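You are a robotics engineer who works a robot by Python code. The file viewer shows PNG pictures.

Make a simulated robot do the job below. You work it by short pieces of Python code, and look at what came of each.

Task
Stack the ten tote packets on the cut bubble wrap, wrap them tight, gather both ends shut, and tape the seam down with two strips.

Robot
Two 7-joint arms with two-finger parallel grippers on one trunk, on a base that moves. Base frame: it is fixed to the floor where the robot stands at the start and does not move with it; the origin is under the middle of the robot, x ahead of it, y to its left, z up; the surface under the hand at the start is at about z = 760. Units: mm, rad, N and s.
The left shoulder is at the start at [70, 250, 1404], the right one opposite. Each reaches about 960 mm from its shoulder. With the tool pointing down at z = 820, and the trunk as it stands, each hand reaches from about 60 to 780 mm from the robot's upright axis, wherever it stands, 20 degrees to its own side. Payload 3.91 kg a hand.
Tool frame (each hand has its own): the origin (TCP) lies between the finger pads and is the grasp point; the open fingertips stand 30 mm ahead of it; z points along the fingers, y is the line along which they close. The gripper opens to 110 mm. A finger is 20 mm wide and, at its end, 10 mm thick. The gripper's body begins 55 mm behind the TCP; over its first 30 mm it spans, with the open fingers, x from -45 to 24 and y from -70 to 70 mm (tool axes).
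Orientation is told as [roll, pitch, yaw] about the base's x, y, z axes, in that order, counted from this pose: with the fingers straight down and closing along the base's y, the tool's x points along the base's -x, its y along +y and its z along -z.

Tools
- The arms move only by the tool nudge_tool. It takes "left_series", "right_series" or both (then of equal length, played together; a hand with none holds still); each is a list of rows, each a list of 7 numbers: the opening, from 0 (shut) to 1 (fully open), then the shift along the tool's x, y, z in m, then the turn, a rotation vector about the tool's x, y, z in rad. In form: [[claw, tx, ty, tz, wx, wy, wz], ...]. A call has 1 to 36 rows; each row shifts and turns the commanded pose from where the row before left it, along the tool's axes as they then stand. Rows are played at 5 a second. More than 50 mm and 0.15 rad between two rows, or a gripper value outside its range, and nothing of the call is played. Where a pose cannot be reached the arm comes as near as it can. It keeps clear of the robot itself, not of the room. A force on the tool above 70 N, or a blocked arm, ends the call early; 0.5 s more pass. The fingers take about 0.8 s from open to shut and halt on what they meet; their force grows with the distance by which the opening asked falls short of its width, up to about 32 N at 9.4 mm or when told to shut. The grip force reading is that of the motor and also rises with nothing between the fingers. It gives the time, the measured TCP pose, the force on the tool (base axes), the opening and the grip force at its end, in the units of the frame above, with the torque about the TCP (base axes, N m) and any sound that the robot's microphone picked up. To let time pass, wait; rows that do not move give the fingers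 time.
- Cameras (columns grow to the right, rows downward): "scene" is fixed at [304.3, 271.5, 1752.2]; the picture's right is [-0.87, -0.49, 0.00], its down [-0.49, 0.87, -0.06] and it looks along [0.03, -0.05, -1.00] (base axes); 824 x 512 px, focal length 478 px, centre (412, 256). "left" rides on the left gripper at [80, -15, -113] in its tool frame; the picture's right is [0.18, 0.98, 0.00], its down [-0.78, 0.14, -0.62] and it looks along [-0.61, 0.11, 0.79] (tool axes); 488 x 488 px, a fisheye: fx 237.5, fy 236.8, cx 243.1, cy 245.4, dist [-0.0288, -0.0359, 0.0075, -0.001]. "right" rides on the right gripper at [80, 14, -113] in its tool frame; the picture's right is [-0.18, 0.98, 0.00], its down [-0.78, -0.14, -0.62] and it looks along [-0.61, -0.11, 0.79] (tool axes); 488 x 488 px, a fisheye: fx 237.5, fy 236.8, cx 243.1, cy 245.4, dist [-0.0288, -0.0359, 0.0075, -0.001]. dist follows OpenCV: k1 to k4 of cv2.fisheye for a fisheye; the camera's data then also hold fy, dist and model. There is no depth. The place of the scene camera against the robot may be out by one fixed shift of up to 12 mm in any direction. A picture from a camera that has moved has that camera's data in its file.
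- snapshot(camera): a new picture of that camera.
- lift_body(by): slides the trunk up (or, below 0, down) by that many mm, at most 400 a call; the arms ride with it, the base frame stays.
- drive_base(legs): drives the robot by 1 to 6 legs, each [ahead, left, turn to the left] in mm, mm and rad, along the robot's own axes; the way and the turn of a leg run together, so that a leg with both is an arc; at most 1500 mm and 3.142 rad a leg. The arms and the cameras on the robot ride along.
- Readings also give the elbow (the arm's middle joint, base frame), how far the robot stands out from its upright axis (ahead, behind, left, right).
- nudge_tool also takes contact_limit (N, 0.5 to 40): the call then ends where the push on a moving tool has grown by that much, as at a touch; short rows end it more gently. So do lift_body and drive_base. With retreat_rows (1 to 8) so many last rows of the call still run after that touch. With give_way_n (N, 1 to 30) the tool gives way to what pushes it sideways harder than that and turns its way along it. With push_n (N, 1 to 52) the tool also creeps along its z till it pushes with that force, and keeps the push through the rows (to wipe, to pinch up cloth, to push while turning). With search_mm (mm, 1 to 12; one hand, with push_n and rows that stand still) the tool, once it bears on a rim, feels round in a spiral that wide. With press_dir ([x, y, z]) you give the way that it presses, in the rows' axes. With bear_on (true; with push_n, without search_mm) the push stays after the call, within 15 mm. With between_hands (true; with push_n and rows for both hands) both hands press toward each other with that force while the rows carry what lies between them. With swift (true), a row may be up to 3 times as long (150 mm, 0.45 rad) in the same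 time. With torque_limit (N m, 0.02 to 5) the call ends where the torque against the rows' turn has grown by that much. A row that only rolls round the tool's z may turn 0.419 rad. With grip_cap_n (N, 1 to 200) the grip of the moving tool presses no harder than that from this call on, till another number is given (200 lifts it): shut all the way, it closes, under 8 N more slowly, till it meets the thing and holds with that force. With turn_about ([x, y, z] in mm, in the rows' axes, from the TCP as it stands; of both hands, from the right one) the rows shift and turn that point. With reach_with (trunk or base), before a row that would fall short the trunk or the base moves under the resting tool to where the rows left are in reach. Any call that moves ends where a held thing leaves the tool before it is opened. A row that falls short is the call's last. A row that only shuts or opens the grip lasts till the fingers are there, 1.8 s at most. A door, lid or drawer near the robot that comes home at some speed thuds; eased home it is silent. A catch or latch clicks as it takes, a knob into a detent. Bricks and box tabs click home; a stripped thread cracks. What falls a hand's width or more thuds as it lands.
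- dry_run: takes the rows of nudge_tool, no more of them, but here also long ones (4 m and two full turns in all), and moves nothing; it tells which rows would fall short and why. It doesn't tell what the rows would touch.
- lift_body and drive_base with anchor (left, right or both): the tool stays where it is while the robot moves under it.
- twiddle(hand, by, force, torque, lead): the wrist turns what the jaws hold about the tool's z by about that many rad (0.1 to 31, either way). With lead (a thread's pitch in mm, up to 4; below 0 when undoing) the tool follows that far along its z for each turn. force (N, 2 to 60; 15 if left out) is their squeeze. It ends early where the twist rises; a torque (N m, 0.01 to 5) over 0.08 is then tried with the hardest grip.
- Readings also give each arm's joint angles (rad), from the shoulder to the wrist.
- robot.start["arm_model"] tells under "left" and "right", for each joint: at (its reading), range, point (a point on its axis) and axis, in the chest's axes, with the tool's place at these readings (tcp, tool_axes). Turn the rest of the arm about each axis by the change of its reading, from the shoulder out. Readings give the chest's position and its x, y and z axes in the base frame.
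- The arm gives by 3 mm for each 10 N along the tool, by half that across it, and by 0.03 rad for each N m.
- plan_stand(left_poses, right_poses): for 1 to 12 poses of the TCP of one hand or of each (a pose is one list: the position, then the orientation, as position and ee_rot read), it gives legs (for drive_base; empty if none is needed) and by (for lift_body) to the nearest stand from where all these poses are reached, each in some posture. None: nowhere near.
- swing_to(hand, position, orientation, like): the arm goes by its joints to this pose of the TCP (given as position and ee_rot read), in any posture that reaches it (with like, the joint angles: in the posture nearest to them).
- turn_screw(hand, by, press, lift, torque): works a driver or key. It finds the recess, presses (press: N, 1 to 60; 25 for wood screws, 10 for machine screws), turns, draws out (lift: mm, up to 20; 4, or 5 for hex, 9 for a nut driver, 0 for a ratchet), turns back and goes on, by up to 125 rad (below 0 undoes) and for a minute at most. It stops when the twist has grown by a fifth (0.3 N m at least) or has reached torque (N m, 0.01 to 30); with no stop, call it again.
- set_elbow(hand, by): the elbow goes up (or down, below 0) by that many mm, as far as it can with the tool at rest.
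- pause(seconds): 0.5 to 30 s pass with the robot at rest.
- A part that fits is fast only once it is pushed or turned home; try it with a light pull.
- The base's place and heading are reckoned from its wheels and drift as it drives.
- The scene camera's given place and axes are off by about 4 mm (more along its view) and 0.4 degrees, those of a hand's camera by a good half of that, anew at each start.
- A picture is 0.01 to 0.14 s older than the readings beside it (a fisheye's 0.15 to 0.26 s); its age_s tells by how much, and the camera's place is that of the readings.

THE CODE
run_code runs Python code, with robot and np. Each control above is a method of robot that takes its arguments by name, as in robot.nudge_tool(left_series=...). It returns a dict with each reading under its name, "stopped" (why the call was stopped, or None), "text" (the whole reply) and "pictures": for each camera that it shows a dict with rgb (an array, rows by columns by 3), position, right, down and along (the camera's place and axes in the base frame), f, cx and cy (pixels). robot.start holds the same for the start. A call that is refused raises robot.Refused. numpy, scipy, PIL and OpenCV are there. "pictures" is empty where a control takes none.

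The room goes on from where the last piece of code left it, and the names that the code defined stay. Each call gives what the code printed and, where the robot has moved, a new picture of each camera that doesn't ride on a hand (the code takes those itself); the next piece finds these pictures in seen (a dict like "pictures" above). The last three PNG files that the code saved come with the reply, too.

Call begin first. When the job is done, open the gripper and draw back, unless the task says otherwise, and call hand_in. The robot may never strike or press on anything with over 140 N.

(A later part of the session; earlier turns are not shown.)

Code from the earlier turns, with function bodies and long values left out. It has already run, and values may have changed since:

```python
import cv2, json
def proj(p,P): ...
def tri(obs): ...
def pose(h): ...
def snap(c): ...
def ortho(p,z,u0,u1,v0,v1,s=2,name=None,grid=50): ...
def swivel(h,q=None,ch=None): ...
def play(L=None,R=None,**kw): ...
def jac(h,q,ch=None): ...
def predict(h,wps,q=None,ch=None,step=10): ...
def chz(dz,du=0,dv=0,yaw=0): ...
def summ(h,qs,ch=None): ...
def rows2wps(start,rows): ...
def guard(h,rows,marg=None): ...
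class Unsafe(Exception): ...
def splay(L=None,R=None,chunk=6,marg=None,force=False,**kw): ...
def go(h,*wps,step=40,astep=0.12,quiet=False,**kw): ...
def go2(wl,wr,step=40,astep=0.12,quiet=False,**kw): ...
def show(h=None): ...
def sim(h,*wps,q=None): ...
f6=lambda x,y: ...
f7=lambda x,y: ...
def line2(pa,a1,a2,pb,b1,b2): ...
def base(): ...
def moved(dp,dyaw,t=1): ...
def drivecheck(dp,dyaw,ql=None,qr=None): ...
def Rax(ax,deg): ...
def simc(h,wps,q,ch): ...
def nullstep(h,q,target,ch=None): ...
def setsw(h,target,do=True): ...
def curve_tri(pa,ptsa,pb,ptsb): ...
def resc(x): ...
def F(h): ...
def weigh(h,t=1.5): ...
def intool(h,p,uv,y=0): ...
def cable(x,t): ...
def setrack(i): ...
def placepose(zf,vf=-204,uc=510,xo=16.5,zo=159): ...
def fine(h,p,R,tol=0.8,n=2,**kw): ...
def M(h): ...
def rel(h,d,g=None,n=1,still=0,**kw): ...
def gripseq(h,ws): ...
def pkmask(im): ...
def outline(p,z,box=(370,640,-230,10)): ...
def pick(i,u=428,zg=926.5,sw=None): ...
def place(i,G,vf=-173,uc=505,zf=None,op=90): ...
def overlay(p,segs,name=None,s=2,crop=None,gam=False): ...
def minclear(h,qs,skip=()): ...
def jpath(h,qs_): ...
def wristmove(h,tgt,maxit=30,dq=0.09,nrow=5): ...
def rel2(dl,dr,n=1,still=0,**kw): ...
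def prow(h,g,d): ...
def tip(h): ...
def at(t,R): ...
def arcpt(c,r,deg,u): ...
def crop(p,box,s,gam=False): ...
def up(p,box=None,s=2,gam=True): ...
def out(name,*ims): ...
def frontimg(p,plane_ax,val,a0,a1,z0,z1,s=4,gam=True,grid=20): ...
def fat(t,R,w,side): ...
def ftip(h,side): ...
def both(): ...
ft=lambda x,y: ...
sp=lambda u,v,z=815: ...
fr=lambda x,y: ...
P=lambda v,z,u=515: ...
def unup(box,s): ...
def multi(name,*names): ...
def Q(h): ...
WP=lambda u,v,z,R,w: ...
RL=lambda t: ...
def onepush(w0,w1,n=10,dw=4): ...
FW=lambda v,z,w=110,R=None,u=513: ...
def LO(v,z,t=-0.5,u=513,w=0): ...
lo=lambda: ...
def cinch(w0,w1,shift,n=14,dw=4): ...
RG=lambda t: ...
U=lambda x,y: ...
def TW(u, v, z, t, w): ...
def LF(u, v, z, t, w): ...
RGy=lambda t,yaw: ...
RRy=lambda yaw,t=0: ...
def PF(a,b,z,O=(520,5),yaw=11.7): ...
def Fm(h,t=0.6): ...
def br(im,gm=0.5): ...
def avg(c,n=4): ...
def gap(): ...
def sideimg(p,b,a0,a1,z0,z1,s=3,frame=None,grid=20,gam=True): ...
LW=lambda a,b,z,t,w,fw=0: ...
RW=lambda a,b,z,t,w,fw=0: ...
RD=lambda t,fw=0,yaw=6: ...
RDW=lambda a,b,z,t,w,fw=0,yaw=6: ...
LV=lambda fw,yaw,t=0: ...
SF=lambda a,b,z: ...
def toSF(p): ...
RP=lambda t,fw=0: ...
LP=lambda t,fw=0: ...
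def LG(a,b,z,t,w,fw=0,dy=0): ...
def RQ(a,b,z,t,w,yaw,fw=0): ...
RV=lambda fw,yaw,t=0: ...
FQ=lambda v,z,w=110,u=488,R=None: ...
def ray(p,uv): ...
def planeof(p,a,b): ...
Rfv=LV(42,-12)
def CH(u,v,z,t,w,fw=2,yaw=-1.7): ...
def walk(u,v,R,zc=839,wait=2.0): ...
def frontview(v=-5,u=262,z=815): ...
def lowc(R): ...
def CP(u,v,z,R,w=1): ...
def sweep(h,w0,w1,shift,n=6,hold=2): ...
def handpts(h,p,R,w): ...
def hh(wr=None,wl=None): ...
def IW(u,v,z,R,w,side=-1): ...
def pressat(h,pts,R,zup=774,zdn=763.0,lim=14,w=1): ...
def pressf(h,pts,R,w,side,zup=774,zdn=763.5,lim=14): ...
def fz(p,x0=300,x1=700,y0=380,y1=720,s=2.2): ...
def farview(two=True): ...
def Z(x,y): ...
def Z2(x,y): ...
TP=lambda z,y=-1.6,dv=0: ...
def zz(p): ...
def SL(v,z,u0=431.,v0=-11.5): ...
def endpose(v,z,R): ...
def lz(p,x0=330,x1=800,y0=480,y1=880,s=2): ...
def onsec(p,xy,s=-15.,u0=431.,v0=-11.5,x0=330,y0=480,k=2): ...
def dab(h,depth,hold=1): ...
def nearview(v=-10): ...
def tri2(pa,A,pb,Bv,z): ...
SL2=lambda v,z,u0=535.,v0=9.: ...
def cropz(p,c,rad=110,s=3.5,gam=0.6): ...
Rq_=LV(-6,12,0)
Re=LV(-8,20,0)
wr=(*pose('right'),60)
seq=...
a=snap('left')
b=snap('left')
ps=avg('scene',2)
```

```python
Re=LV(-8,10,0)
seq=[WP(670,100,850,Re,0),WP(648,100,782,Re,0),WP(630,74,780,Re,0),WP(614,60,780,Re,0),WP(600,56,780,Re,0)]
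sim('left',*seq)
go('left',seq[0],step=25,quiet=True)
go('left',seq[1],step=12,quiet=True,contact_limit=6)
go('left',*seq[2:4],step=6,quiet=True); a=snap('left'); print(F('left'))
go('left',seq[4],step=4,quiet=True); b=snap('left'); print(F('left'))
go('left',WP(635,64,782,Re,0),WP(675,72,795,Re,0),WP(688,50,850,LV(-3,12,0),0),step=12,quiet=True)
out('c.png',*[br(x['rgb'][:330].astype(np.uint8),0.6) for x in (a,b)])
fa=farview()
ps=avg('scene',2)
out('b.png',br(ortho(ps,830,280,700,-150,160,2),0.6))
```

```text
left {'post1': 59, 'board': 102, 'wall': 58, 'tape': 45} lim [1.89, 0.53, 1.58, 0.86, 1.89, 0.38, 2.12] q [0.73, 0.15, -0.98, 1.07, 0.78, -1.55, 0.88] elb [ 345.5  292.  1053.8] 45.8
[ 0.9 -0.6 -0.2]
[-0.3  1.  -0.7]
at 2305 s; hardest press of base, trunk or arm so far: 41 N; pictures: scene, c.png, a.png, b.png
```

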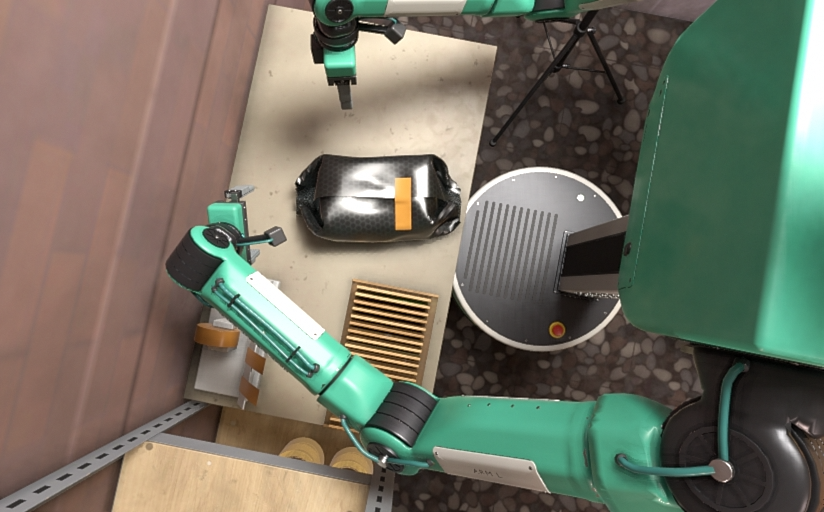

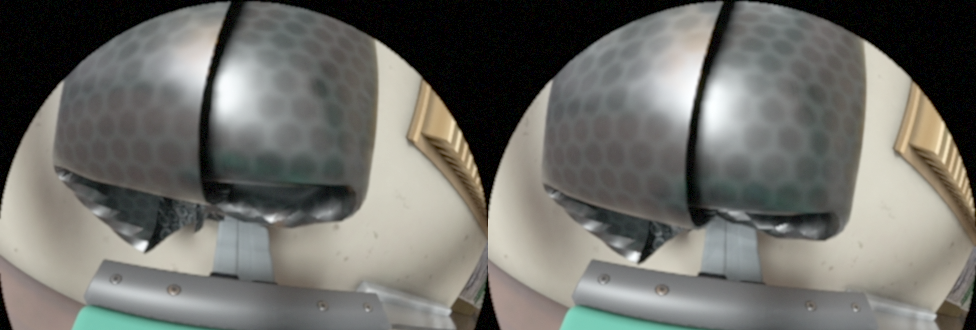

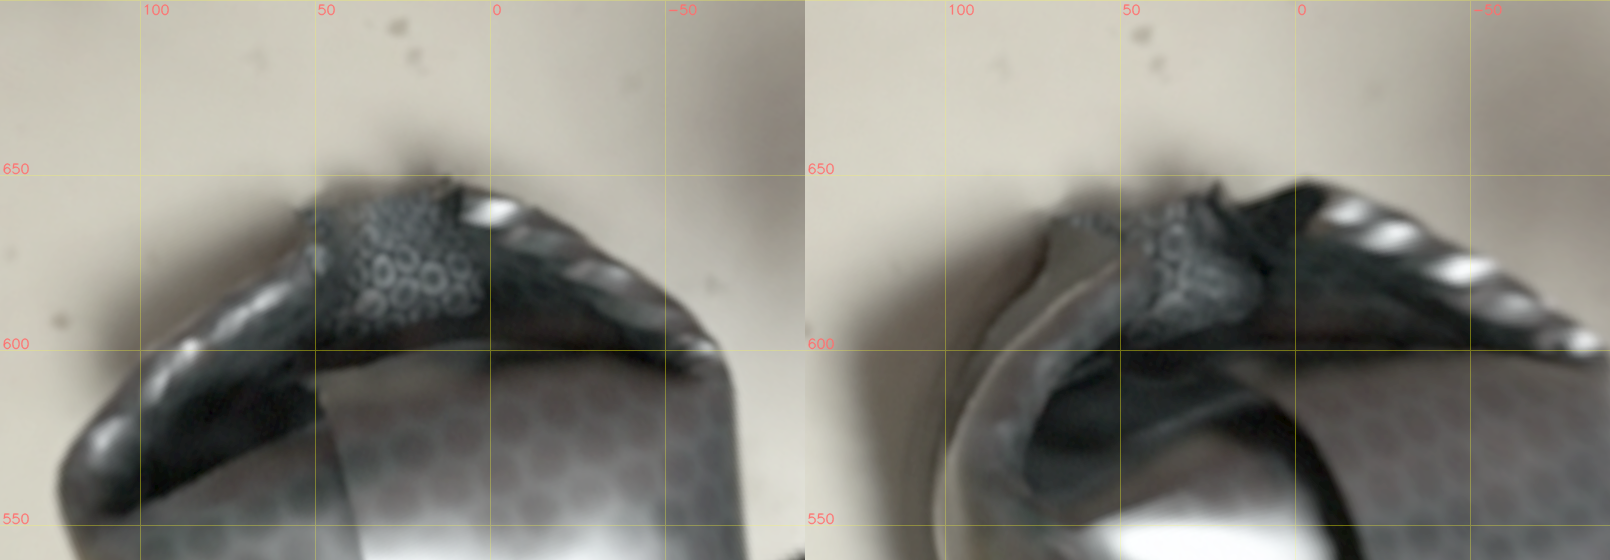

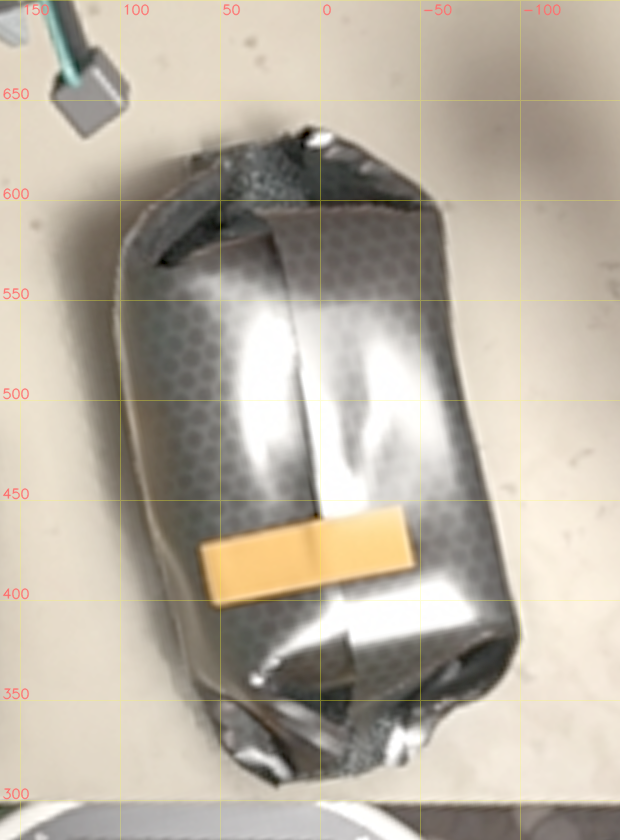

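```python
rt=[WP(560,105,890,LV(6,10,5),110),WP(420,100,892,LV(12,5,0),110)]
sim('left',*rt)
go('left',rt[0]); setsw('left',30); go('left',rt[1])
setsw('left',20)
go('left',WP(330,60,885,LV(25,0,0),110))
setsw('left',36)
p1,p2,ps=nearview()
```

```text
left {'post1': 25, 'board': 60, 'wall': 79, 'bottle': 112, 'tape': 49} lim [1.62, 0.71, 1.49, 0.39, 1.88, 0.24, 1.73] q [0.47, 0.52, -1.08, 2.12, 0.47, -1.76, 1.27] elb [ 240.6  433.  1030.5] 48.0
left p [554.3 105.  917.8] z [0.12, -0.07, -0.99] y [-0.16, 0.98, -0.09] F [ 0.1 -0.  -0.3] w 110.2 gf 0.0 elb [ 297.9  405.2 1048.6] sw 49.2 q [0.63, 0.44, -0.93, 1.74, 0.71, -1.64, 1.09] {'post1': 24, 'board': 62}
left swivel 30.5 dz -52.5
left p [415.2 100.8 923.7] z [0.2, 0.02, -0.98] y [-0.09, 1.0, 0.0] F [0.  0.  0.2] w 110.2 gf 0.1 elb [170.6 378.8 975.2] sw 30.0 q [0.24, 0.36, -0.8, 2.13, 0.27, -1.89, 1.0] {}
left swivel 20.9 dz -19.2
left p [320.9  62.6 912.6] z [0.42, -0.0, -0.91] y [0.0, 1.0, -0.0] F [-0.3 -0.1  0. ] w 110.2 gf 0.0 elb [ 69.1 364.5 956.8] sw 12.8 q [-0.04, 0.33, -0.97, 2.28, -0.22, -1.74, 0.95] {}
left swivel 34.2 dz 39.3
at 2315 s; hardest press of base, trunk or arm so far: 41 N; pictures: scene, a.png, b.png
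```

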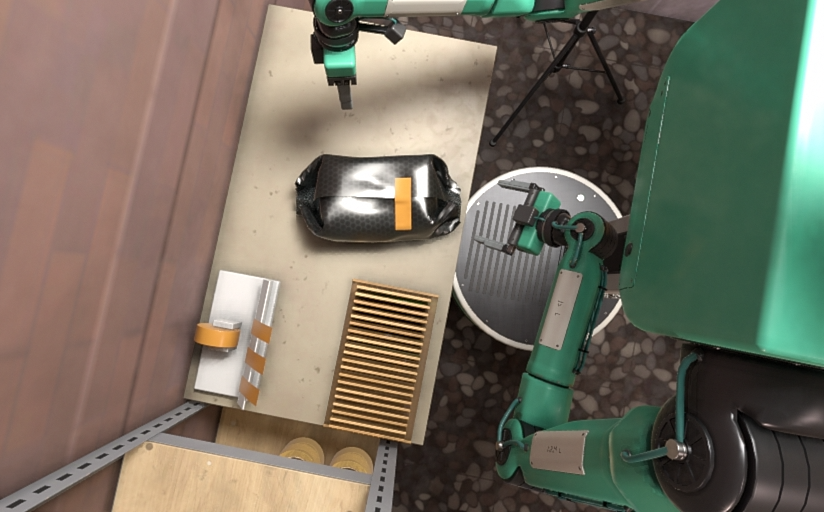

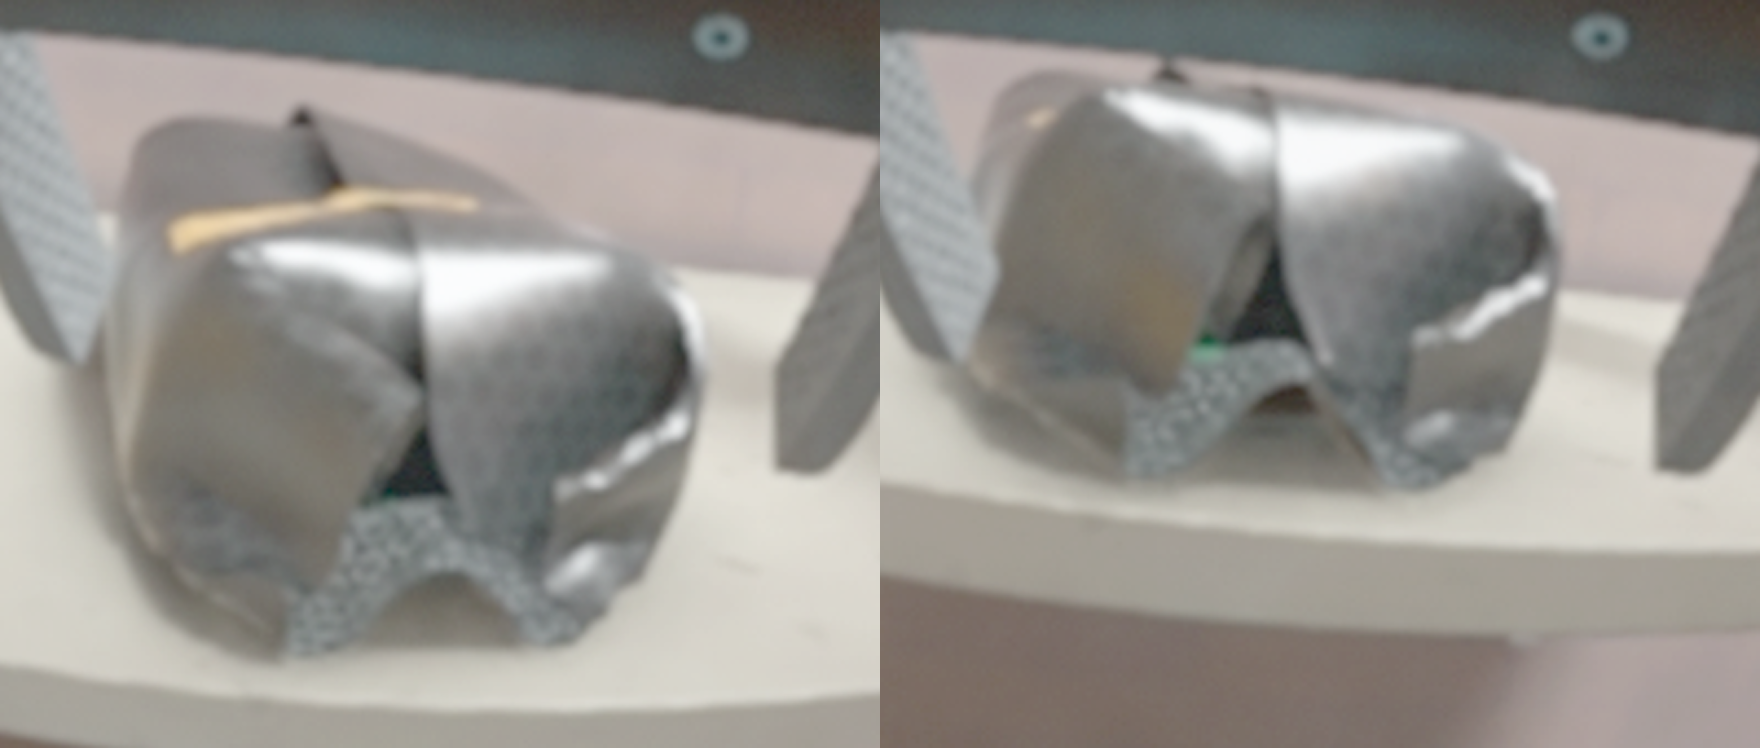

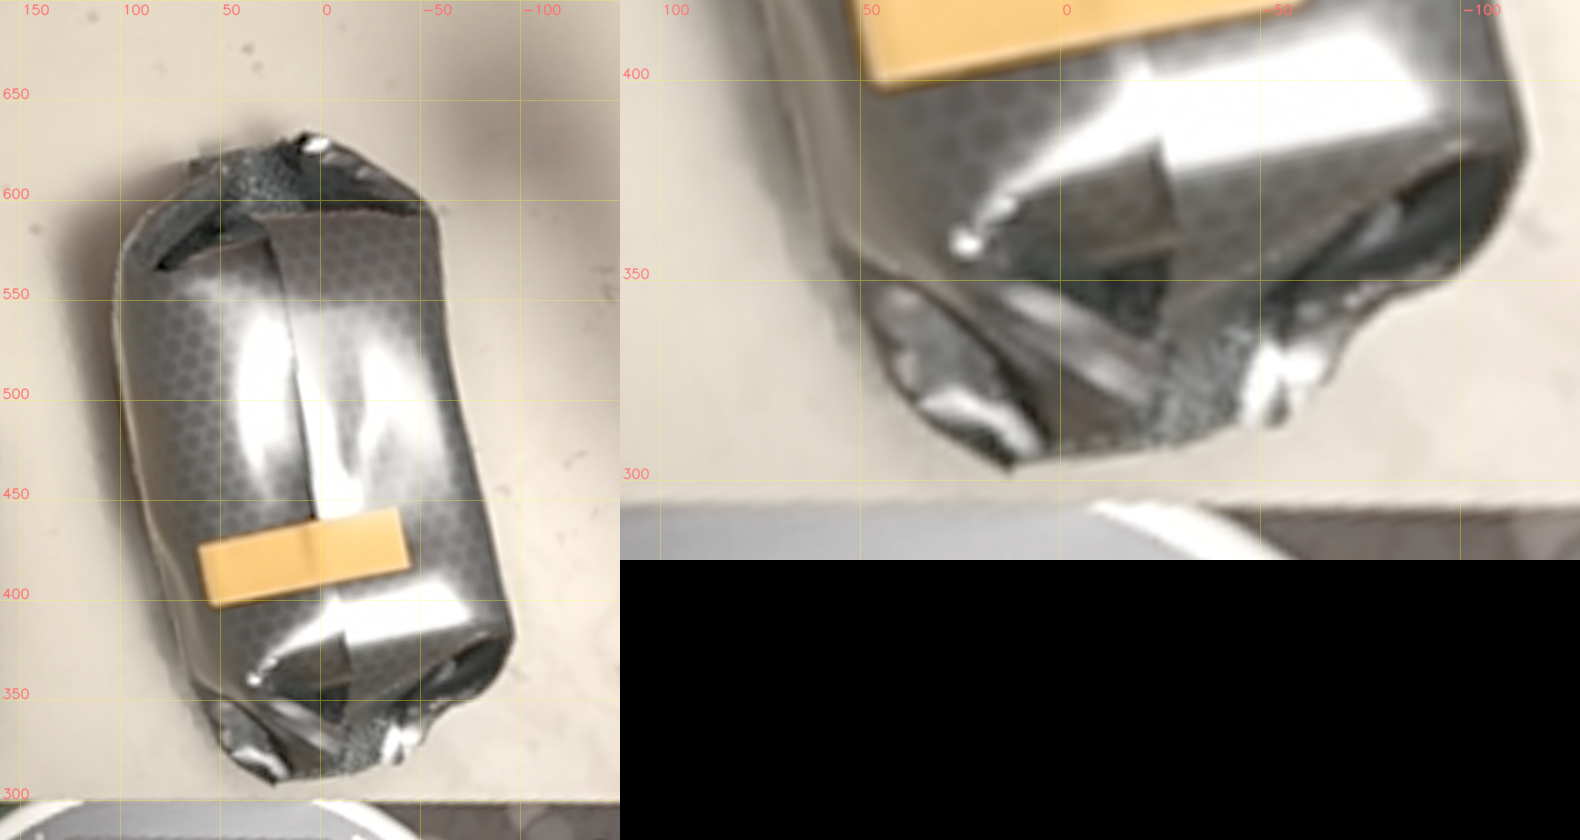

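```python
def unfz(x,y,x0=300,y0=380,s=2.2): return (487.5-((x/s+x0)/2),487.5-((y/s+y0)/2))
for nm,A_,B_ in [('l ear tip',(420,390),(1262-880,210)),('l root',(285,658),(1130-880,478)),('l ear low',(315,585),(1165-880,390)),('arch',(445,570),(1300-880,385)),('r root',(530,645),(1390-880,488)),('r ear tip',(552,485),(1412-880,333)),('R corner',(462,545),(1325-880,365)),('R far edge',(300,108),(1167-880,63))]:
    X_,r_=tri([(p1,unfz(*A_)),(p2,unfz(*B_))]); print(nm,X_,r_)
print(p1['position'],p2['position'])
```

```text
l ear tip [342.1 -14.7 821. ] [3. 3.]
l root [310.5  10.3 761.5] [0.9 0.9]
l ear low [312.7   4.9 781.6] [0.9 0.9]
arch [318.7 -24.8 784.8] [1.3 1.3]
r root [323.  -49.9 761.3] [1.5 1.5]
r ear tip [352.7 -56.  793.6] [1.3 1.3]
R corner [325.3 -29.9 788.5] [0.5 0.5]
R far edge [578.3  23.7 867.2] [0.2 0.2]
[105.   11.8 904.5] [ 95.9   5.9 836.2]
at 2315 s; hardest press of base, trunk or arm so far: 41 N; pictures: none, as the robot has not moved
```

```python
for nm in ('Rna','Rnb'):
    Rx=globals()[nm]; print(nm,np.round(Rx[:,2],2).tolist(),np.round(Rx[:,1],2).tolist())
Rn1=LV(15,13,0)
seq=[WP(262,-15,830,LV(35,0,0),100),WP(275,-30,790,LV(20,10,0),100),WP(285,-28,766,Rn1,100),WP(318,-20,764,Rn1,100),WP(345,-15,764,Rn1,10)]
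sim('left',*seq); print(swivel('left'))
print([hh(wr,w) for w in seq])
```

```text
Rna [0.2, -0.31, -0.93] [-0.15, 0.93, -0.34]
Rnb [0.14, 0.02, -0.99] [-0.21, 0.98, -0.01]
left {'table': 115} lim [1.26, 0.61, 0.87, 0.44, 2.15, 0.28, 1.49] q [0.19, 0.22, -1.18, 1.81, -0.0, -1.64, 1.4] elb [151.3 315.4 954.2] 21.5
14.7
[271, 232, 217, 196, 181]
at 2315 s; hardest press of base, trunk or arm so far: 41 N; pictures: none, as the robot has not moved
```

```python
Rn1=LV(12,13,0)
go('left',WP(262,-20,815,LV(35,0,0),100),WP(275,-28,790,LV(18,10,0),100),step=20,quiet=True)
go('left',WP(298,-25,768,Rn1,100),step=8,quiet=True,contact_limit=6)
go('left',WP(320,-20,764.5,Rn1,100),step=6,contact_limit=6)
a=snap('left')
sweep('left',100,66,(8,0,0),n=5,hold=1); show('left')
b=snap('left')
sweep('left',66,36,(10,0,0),n=5,hold=1); show('left')
c_=snap('left')
out('a.png',*[br(up(x,s=1.5),0.7)[280:640,130:600] for x in (a,b,c_)])
```

```text
left p [314.1 -22.2 794.3] z [0.2, 0.04, -0.98] y [-0.22, 0.97, -0.0] F [-0.4 -0.2  0.4] w 99.8 gf 0.0 elb [135.6 313.3 950.1] sw 18.4 q [0.15, 0.21, -1.18, 1.84, 0.02, -1.67, 1.4] {}
left p [320.8 -20.7 793.7] z [0.2, 0.05, -0.98] y [-0.22, 0.97, -0.0] F [-0.8 -0.4  0.4] w 66.0 gf 0.3 elb [141.5 314.5 949.6] sw 18.9 q [0.16, 0.2, -1.17, 1.83, 0.02, -1.66, 1.4] {}
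left p [331.  -21.3 792.6] z [0.2, 0.04, -0.98] y [-0.22, 0.97, -0.01] F [-0.6 -0.5  1.4] w 36.3 gf 0.1 elb [145.9 307.3 954.6] sw 19.8 q [0.17, 0.2, -1.15, 1.82, 0.03, -1.66, 1.38] {}
at 2322 s; hardest press of base, trunk or arm so far: 41 N; pictures: scene, a.png
```

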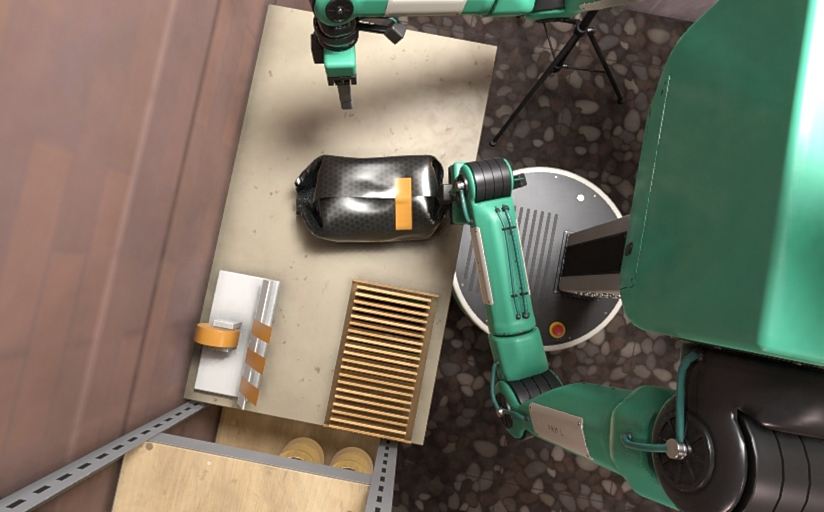

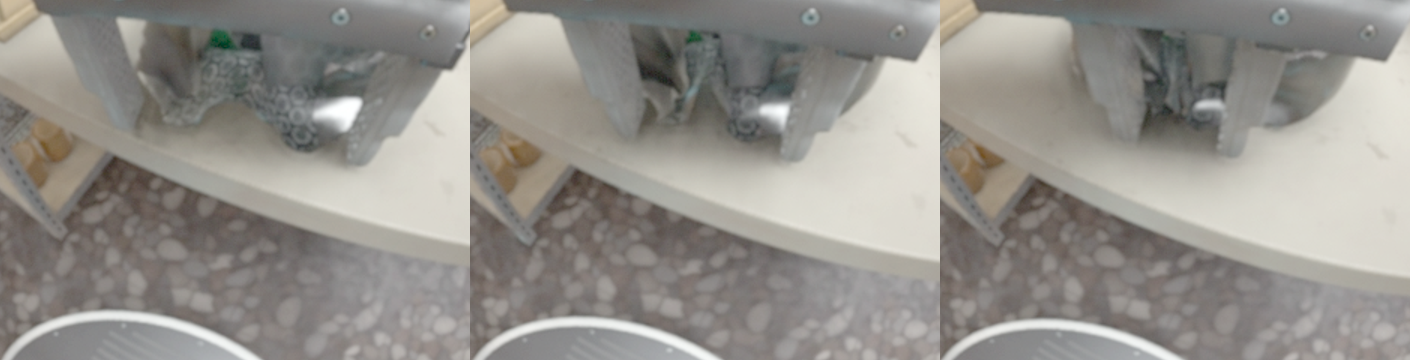

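```python
sweep('left',36,14,(4,0,1),n=3,hold=0)
gripseq('left',[0]*6); show('left')
rel('left',(8,2,1),n=3); show('left')
a=snap('left')
gripseq('left',[22,40,60,78])
rel('left',(-55,-12,4),n=6)
go('left',WP(268,-25,800,LV(25,5,0),110),step=15,quiet=True)
p1,p2,ps=nearview(-15)
```

```text
left p [335.2 -21.7 794.8] z [0.2, 0.04, -0.98] y [-0.22, 0.98, -0.0] F [0.5 0.6 0.4] w 6.0 gf 10.8 elb [152.2 309.4 953.1] sw 20.8 q [0.19, 0.2, -1.16, 1.81, 0.05, -1.66, 1.39] {}
left p [343.6 -19.  797.3] z [0.2, 0.04, -0.98] y [-0.22, 0.98, -0.0] F [-0.1 -0.6  1. ] w 6.0 gf 10.1 elb [154.9 312.3 953.9] sw 21.5 q [0.2, 0.2, -1.15, 1.8, 0.06, -1.66, 1.38] {}
at 2337 s; hardest press of base, trunk or arm so far: 41 N; pictures: scene, a.png, b.png
```

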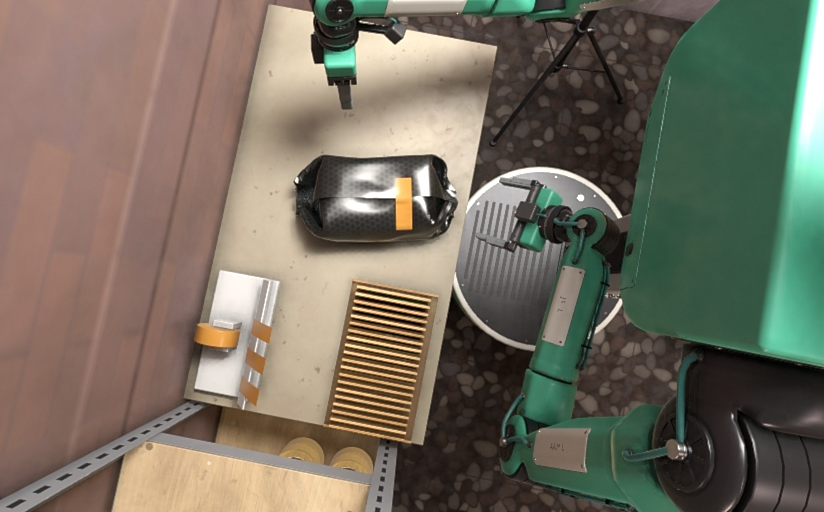

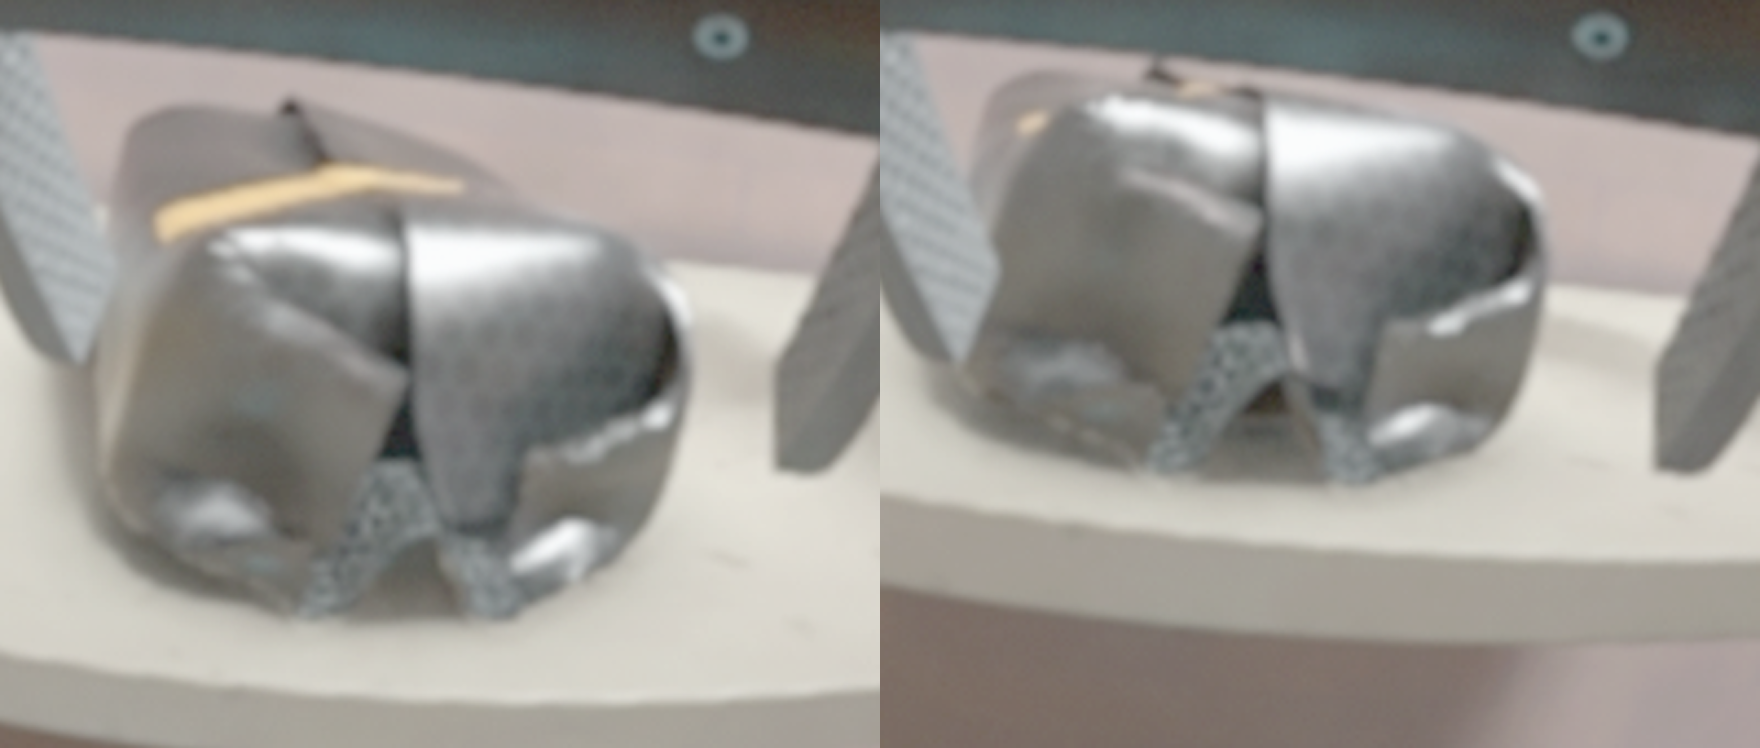

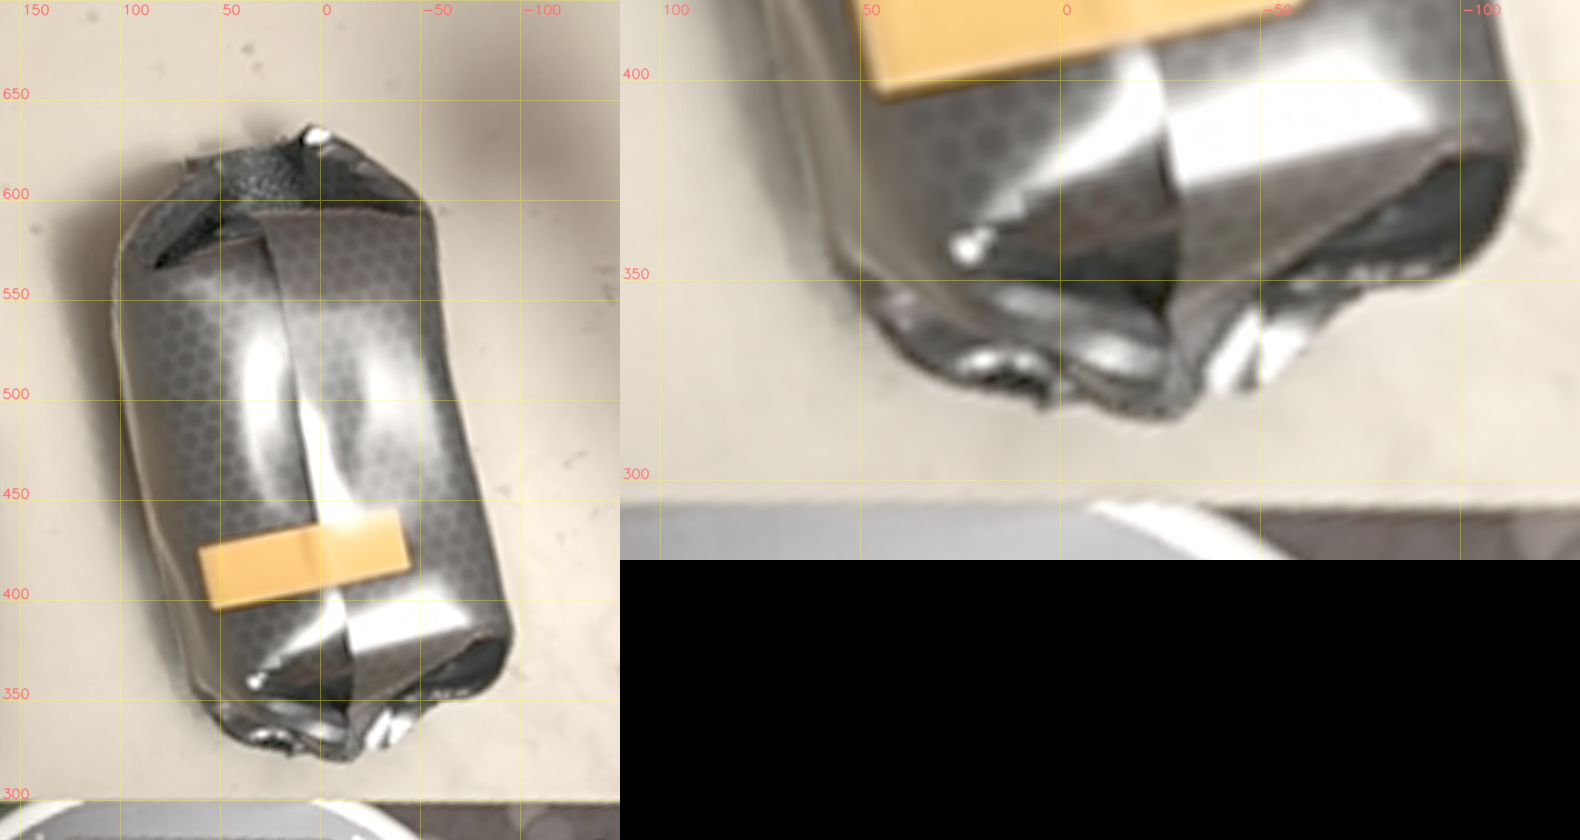

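```python
def sc(u,v,z=840): return tuple(proj(ps,np.array([u,v,z],float)))
for nm,A_,S_ in [('strip near-left',(163,240),(396,53)),('strip far-left',(155,215),(426,61)),('strip far seam',(325,168),(438,2)),('strip far-right',(462,183),(446,-36)),('strip near-right',(462,192),(416,-44)),('R far edge',(290,100),(580,27)),('L far shoulder',(175,107),(562,80))]:
    X_,r_=tri([(p1,unfz(*A_)),(ps,sc(*S_))]); print(nm,X_,r_)
go('left',WP(262,-5,850,Rfv,110),WP(330,60,885,LV(25,0,0),110),step=30,quiet=True)
w=WP(470,125,880,LV(10,12,40),110)
sim('left',WP(390,100,890,LV(15,5,10),110),w)
```

```text
strip near-left [396.1  52.2 838.5] [0.6 0.6]
strip far-left [426.2  60.2 839.6] [0.8 0.8]
strip far seam [436.6   6.5 859.1] [1.2 1.2]
strip far-right [444.4 -34.9 857.5] [2.6 2.6]
strip near-right [415.4 -36.8 859.5] [2.8 2.8]
R far edge [573.5  29.1 869.8] [2.2 2.2]
L far shoulder [557.9  79.1 862.6] [3. 3.]
left {'post1': 58, 'board': 95} lim [1.39, 0.86, 1.3, 0.23, 1.87, 0.21, 1.71] q [0.24, 0.79, -0.77, 2.0, 0.99, -0.9, 0.88] elb [ 153.1  521.9 1061.8] 60.8
at 2339 s; hardest press of base, trunk or arm so far: 41 N; pictures: scene
```

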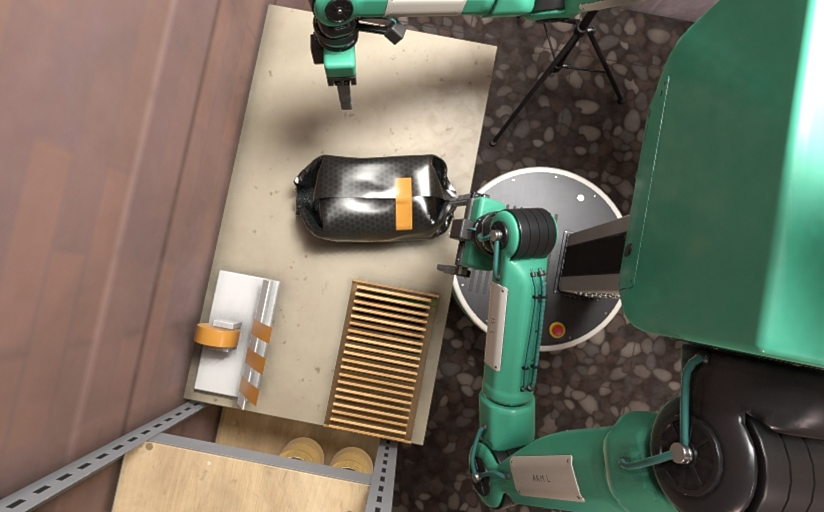

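```python
wl=(*pose('left'),110)
Rs3=RV(6,13,42)
w3_=IW(494,-10,843,Rs3,75,1)
pre=(w3_[0]+np.array([4,-22,34]),Rs3,75)
seq=[(w3_[0]+np.array([12,-60,60]),Rs3,75),pre,(w3_[0]+np.array([1,-3,22]),Rs3,75),w3_]
sim('right',*seq); print([hh(w,wl) for w in seq], swivel('right'))
go('right',seq[0],step=25)
if swivel('right')>12: setsw('right',8)
go('right',pre,step=15,quiet=True)
a=avg('right',2)
go('right',seq[2],step=4,quiet=True); print(F('right'))
b=snap('right')
print(ftip('right',1),ftip('right',-1))
out('a.png',*[br(cv2.resize(x['rgb'][:330,60:].astype(np.uint8),None,fx=2,fy=2,interpolation=cv2.INTER_CUBIC),0.7) for x in (a,b)])
```

```text
right {'soft': 58, 'soft2': 91, 'cable': 57} lim [1.35, 0.53, 2.17, 0.83, 1.87, 0.17, 2.74] q [0.2, 0.12, -0.32, 1.54, 0.9, -1.53, 0.08] elb [ 167.1 -295.7  954.3] 13.0
[165, 148, 144, 136] 26.9
right p [ 514.4 -116.7  900.4] z [-0.08, 0.67, -0.74] y [-0.23, 0.71, 0.67] F [ 0.1  0.2 -0.8] w 74.6 gf 0.0 elb [ 175.3 -332.7  961.8] sw 17.8 q [0.22, 0.22, -0.24, 1.67, 1.0, -1.67, 0.13] {'soft': 55}
right swivel 15.3 dz -8.5
[ 0.6  0.2 -1. ]
[495.3 -13.3 864.2] [513.5 -66.  814.6]
at 2344 s; hardest press of base, trunk or arm so far: 41 N; pictures: scene, a.png
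```

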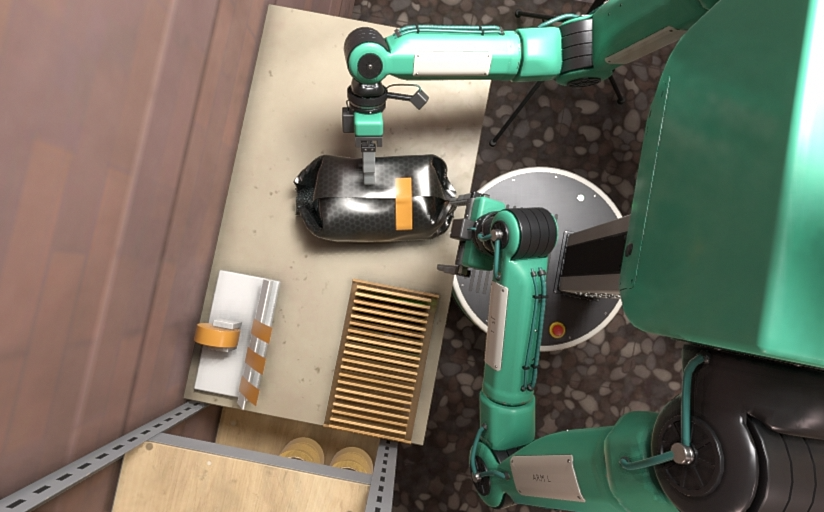

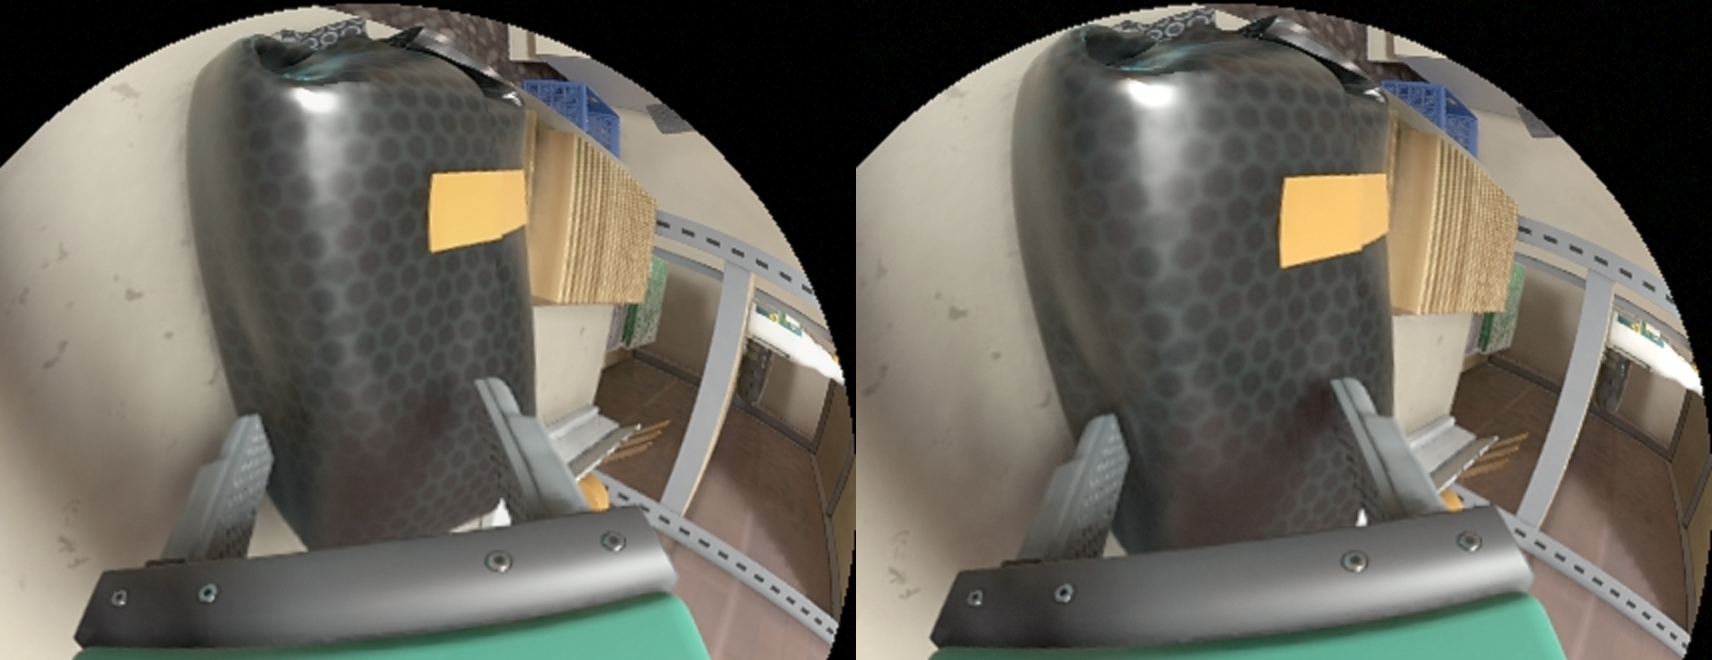

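```python
go('right',(w3_[0]+np.array([0,-1,8]),Rs3,75),step=4,quiet=True); print(F('right'))
go('right',w3_,step=3,quiet=True); print(F('right'))
print(ftip('right',1),ftip('right',-1))
wr=(*pose('right'),75)
b=avg('right',2); ps=avg('scene',2); a=avg('left',2)
out('a.png',br(cv2.resize(b['rgb'][:330,60:].astype(np.uint8),None,fx=2,fy=2,interpolation=cv2.INTER_CUBIC),0.7),br(ortho(ps,840,280,700,-150,160,2),0.6))
out('b.png',br(up(a),0.7))
```

```text
[-0.5 -0.5  0.7]
[-0.5 -0.3  0.2]
[493.8 -10.2 845.4] [511.2 -63.3 795.9]
at 2346 s; hardest press of base, trunk or arm so far: 41 N; pictures: scene, a.png, b.png
```

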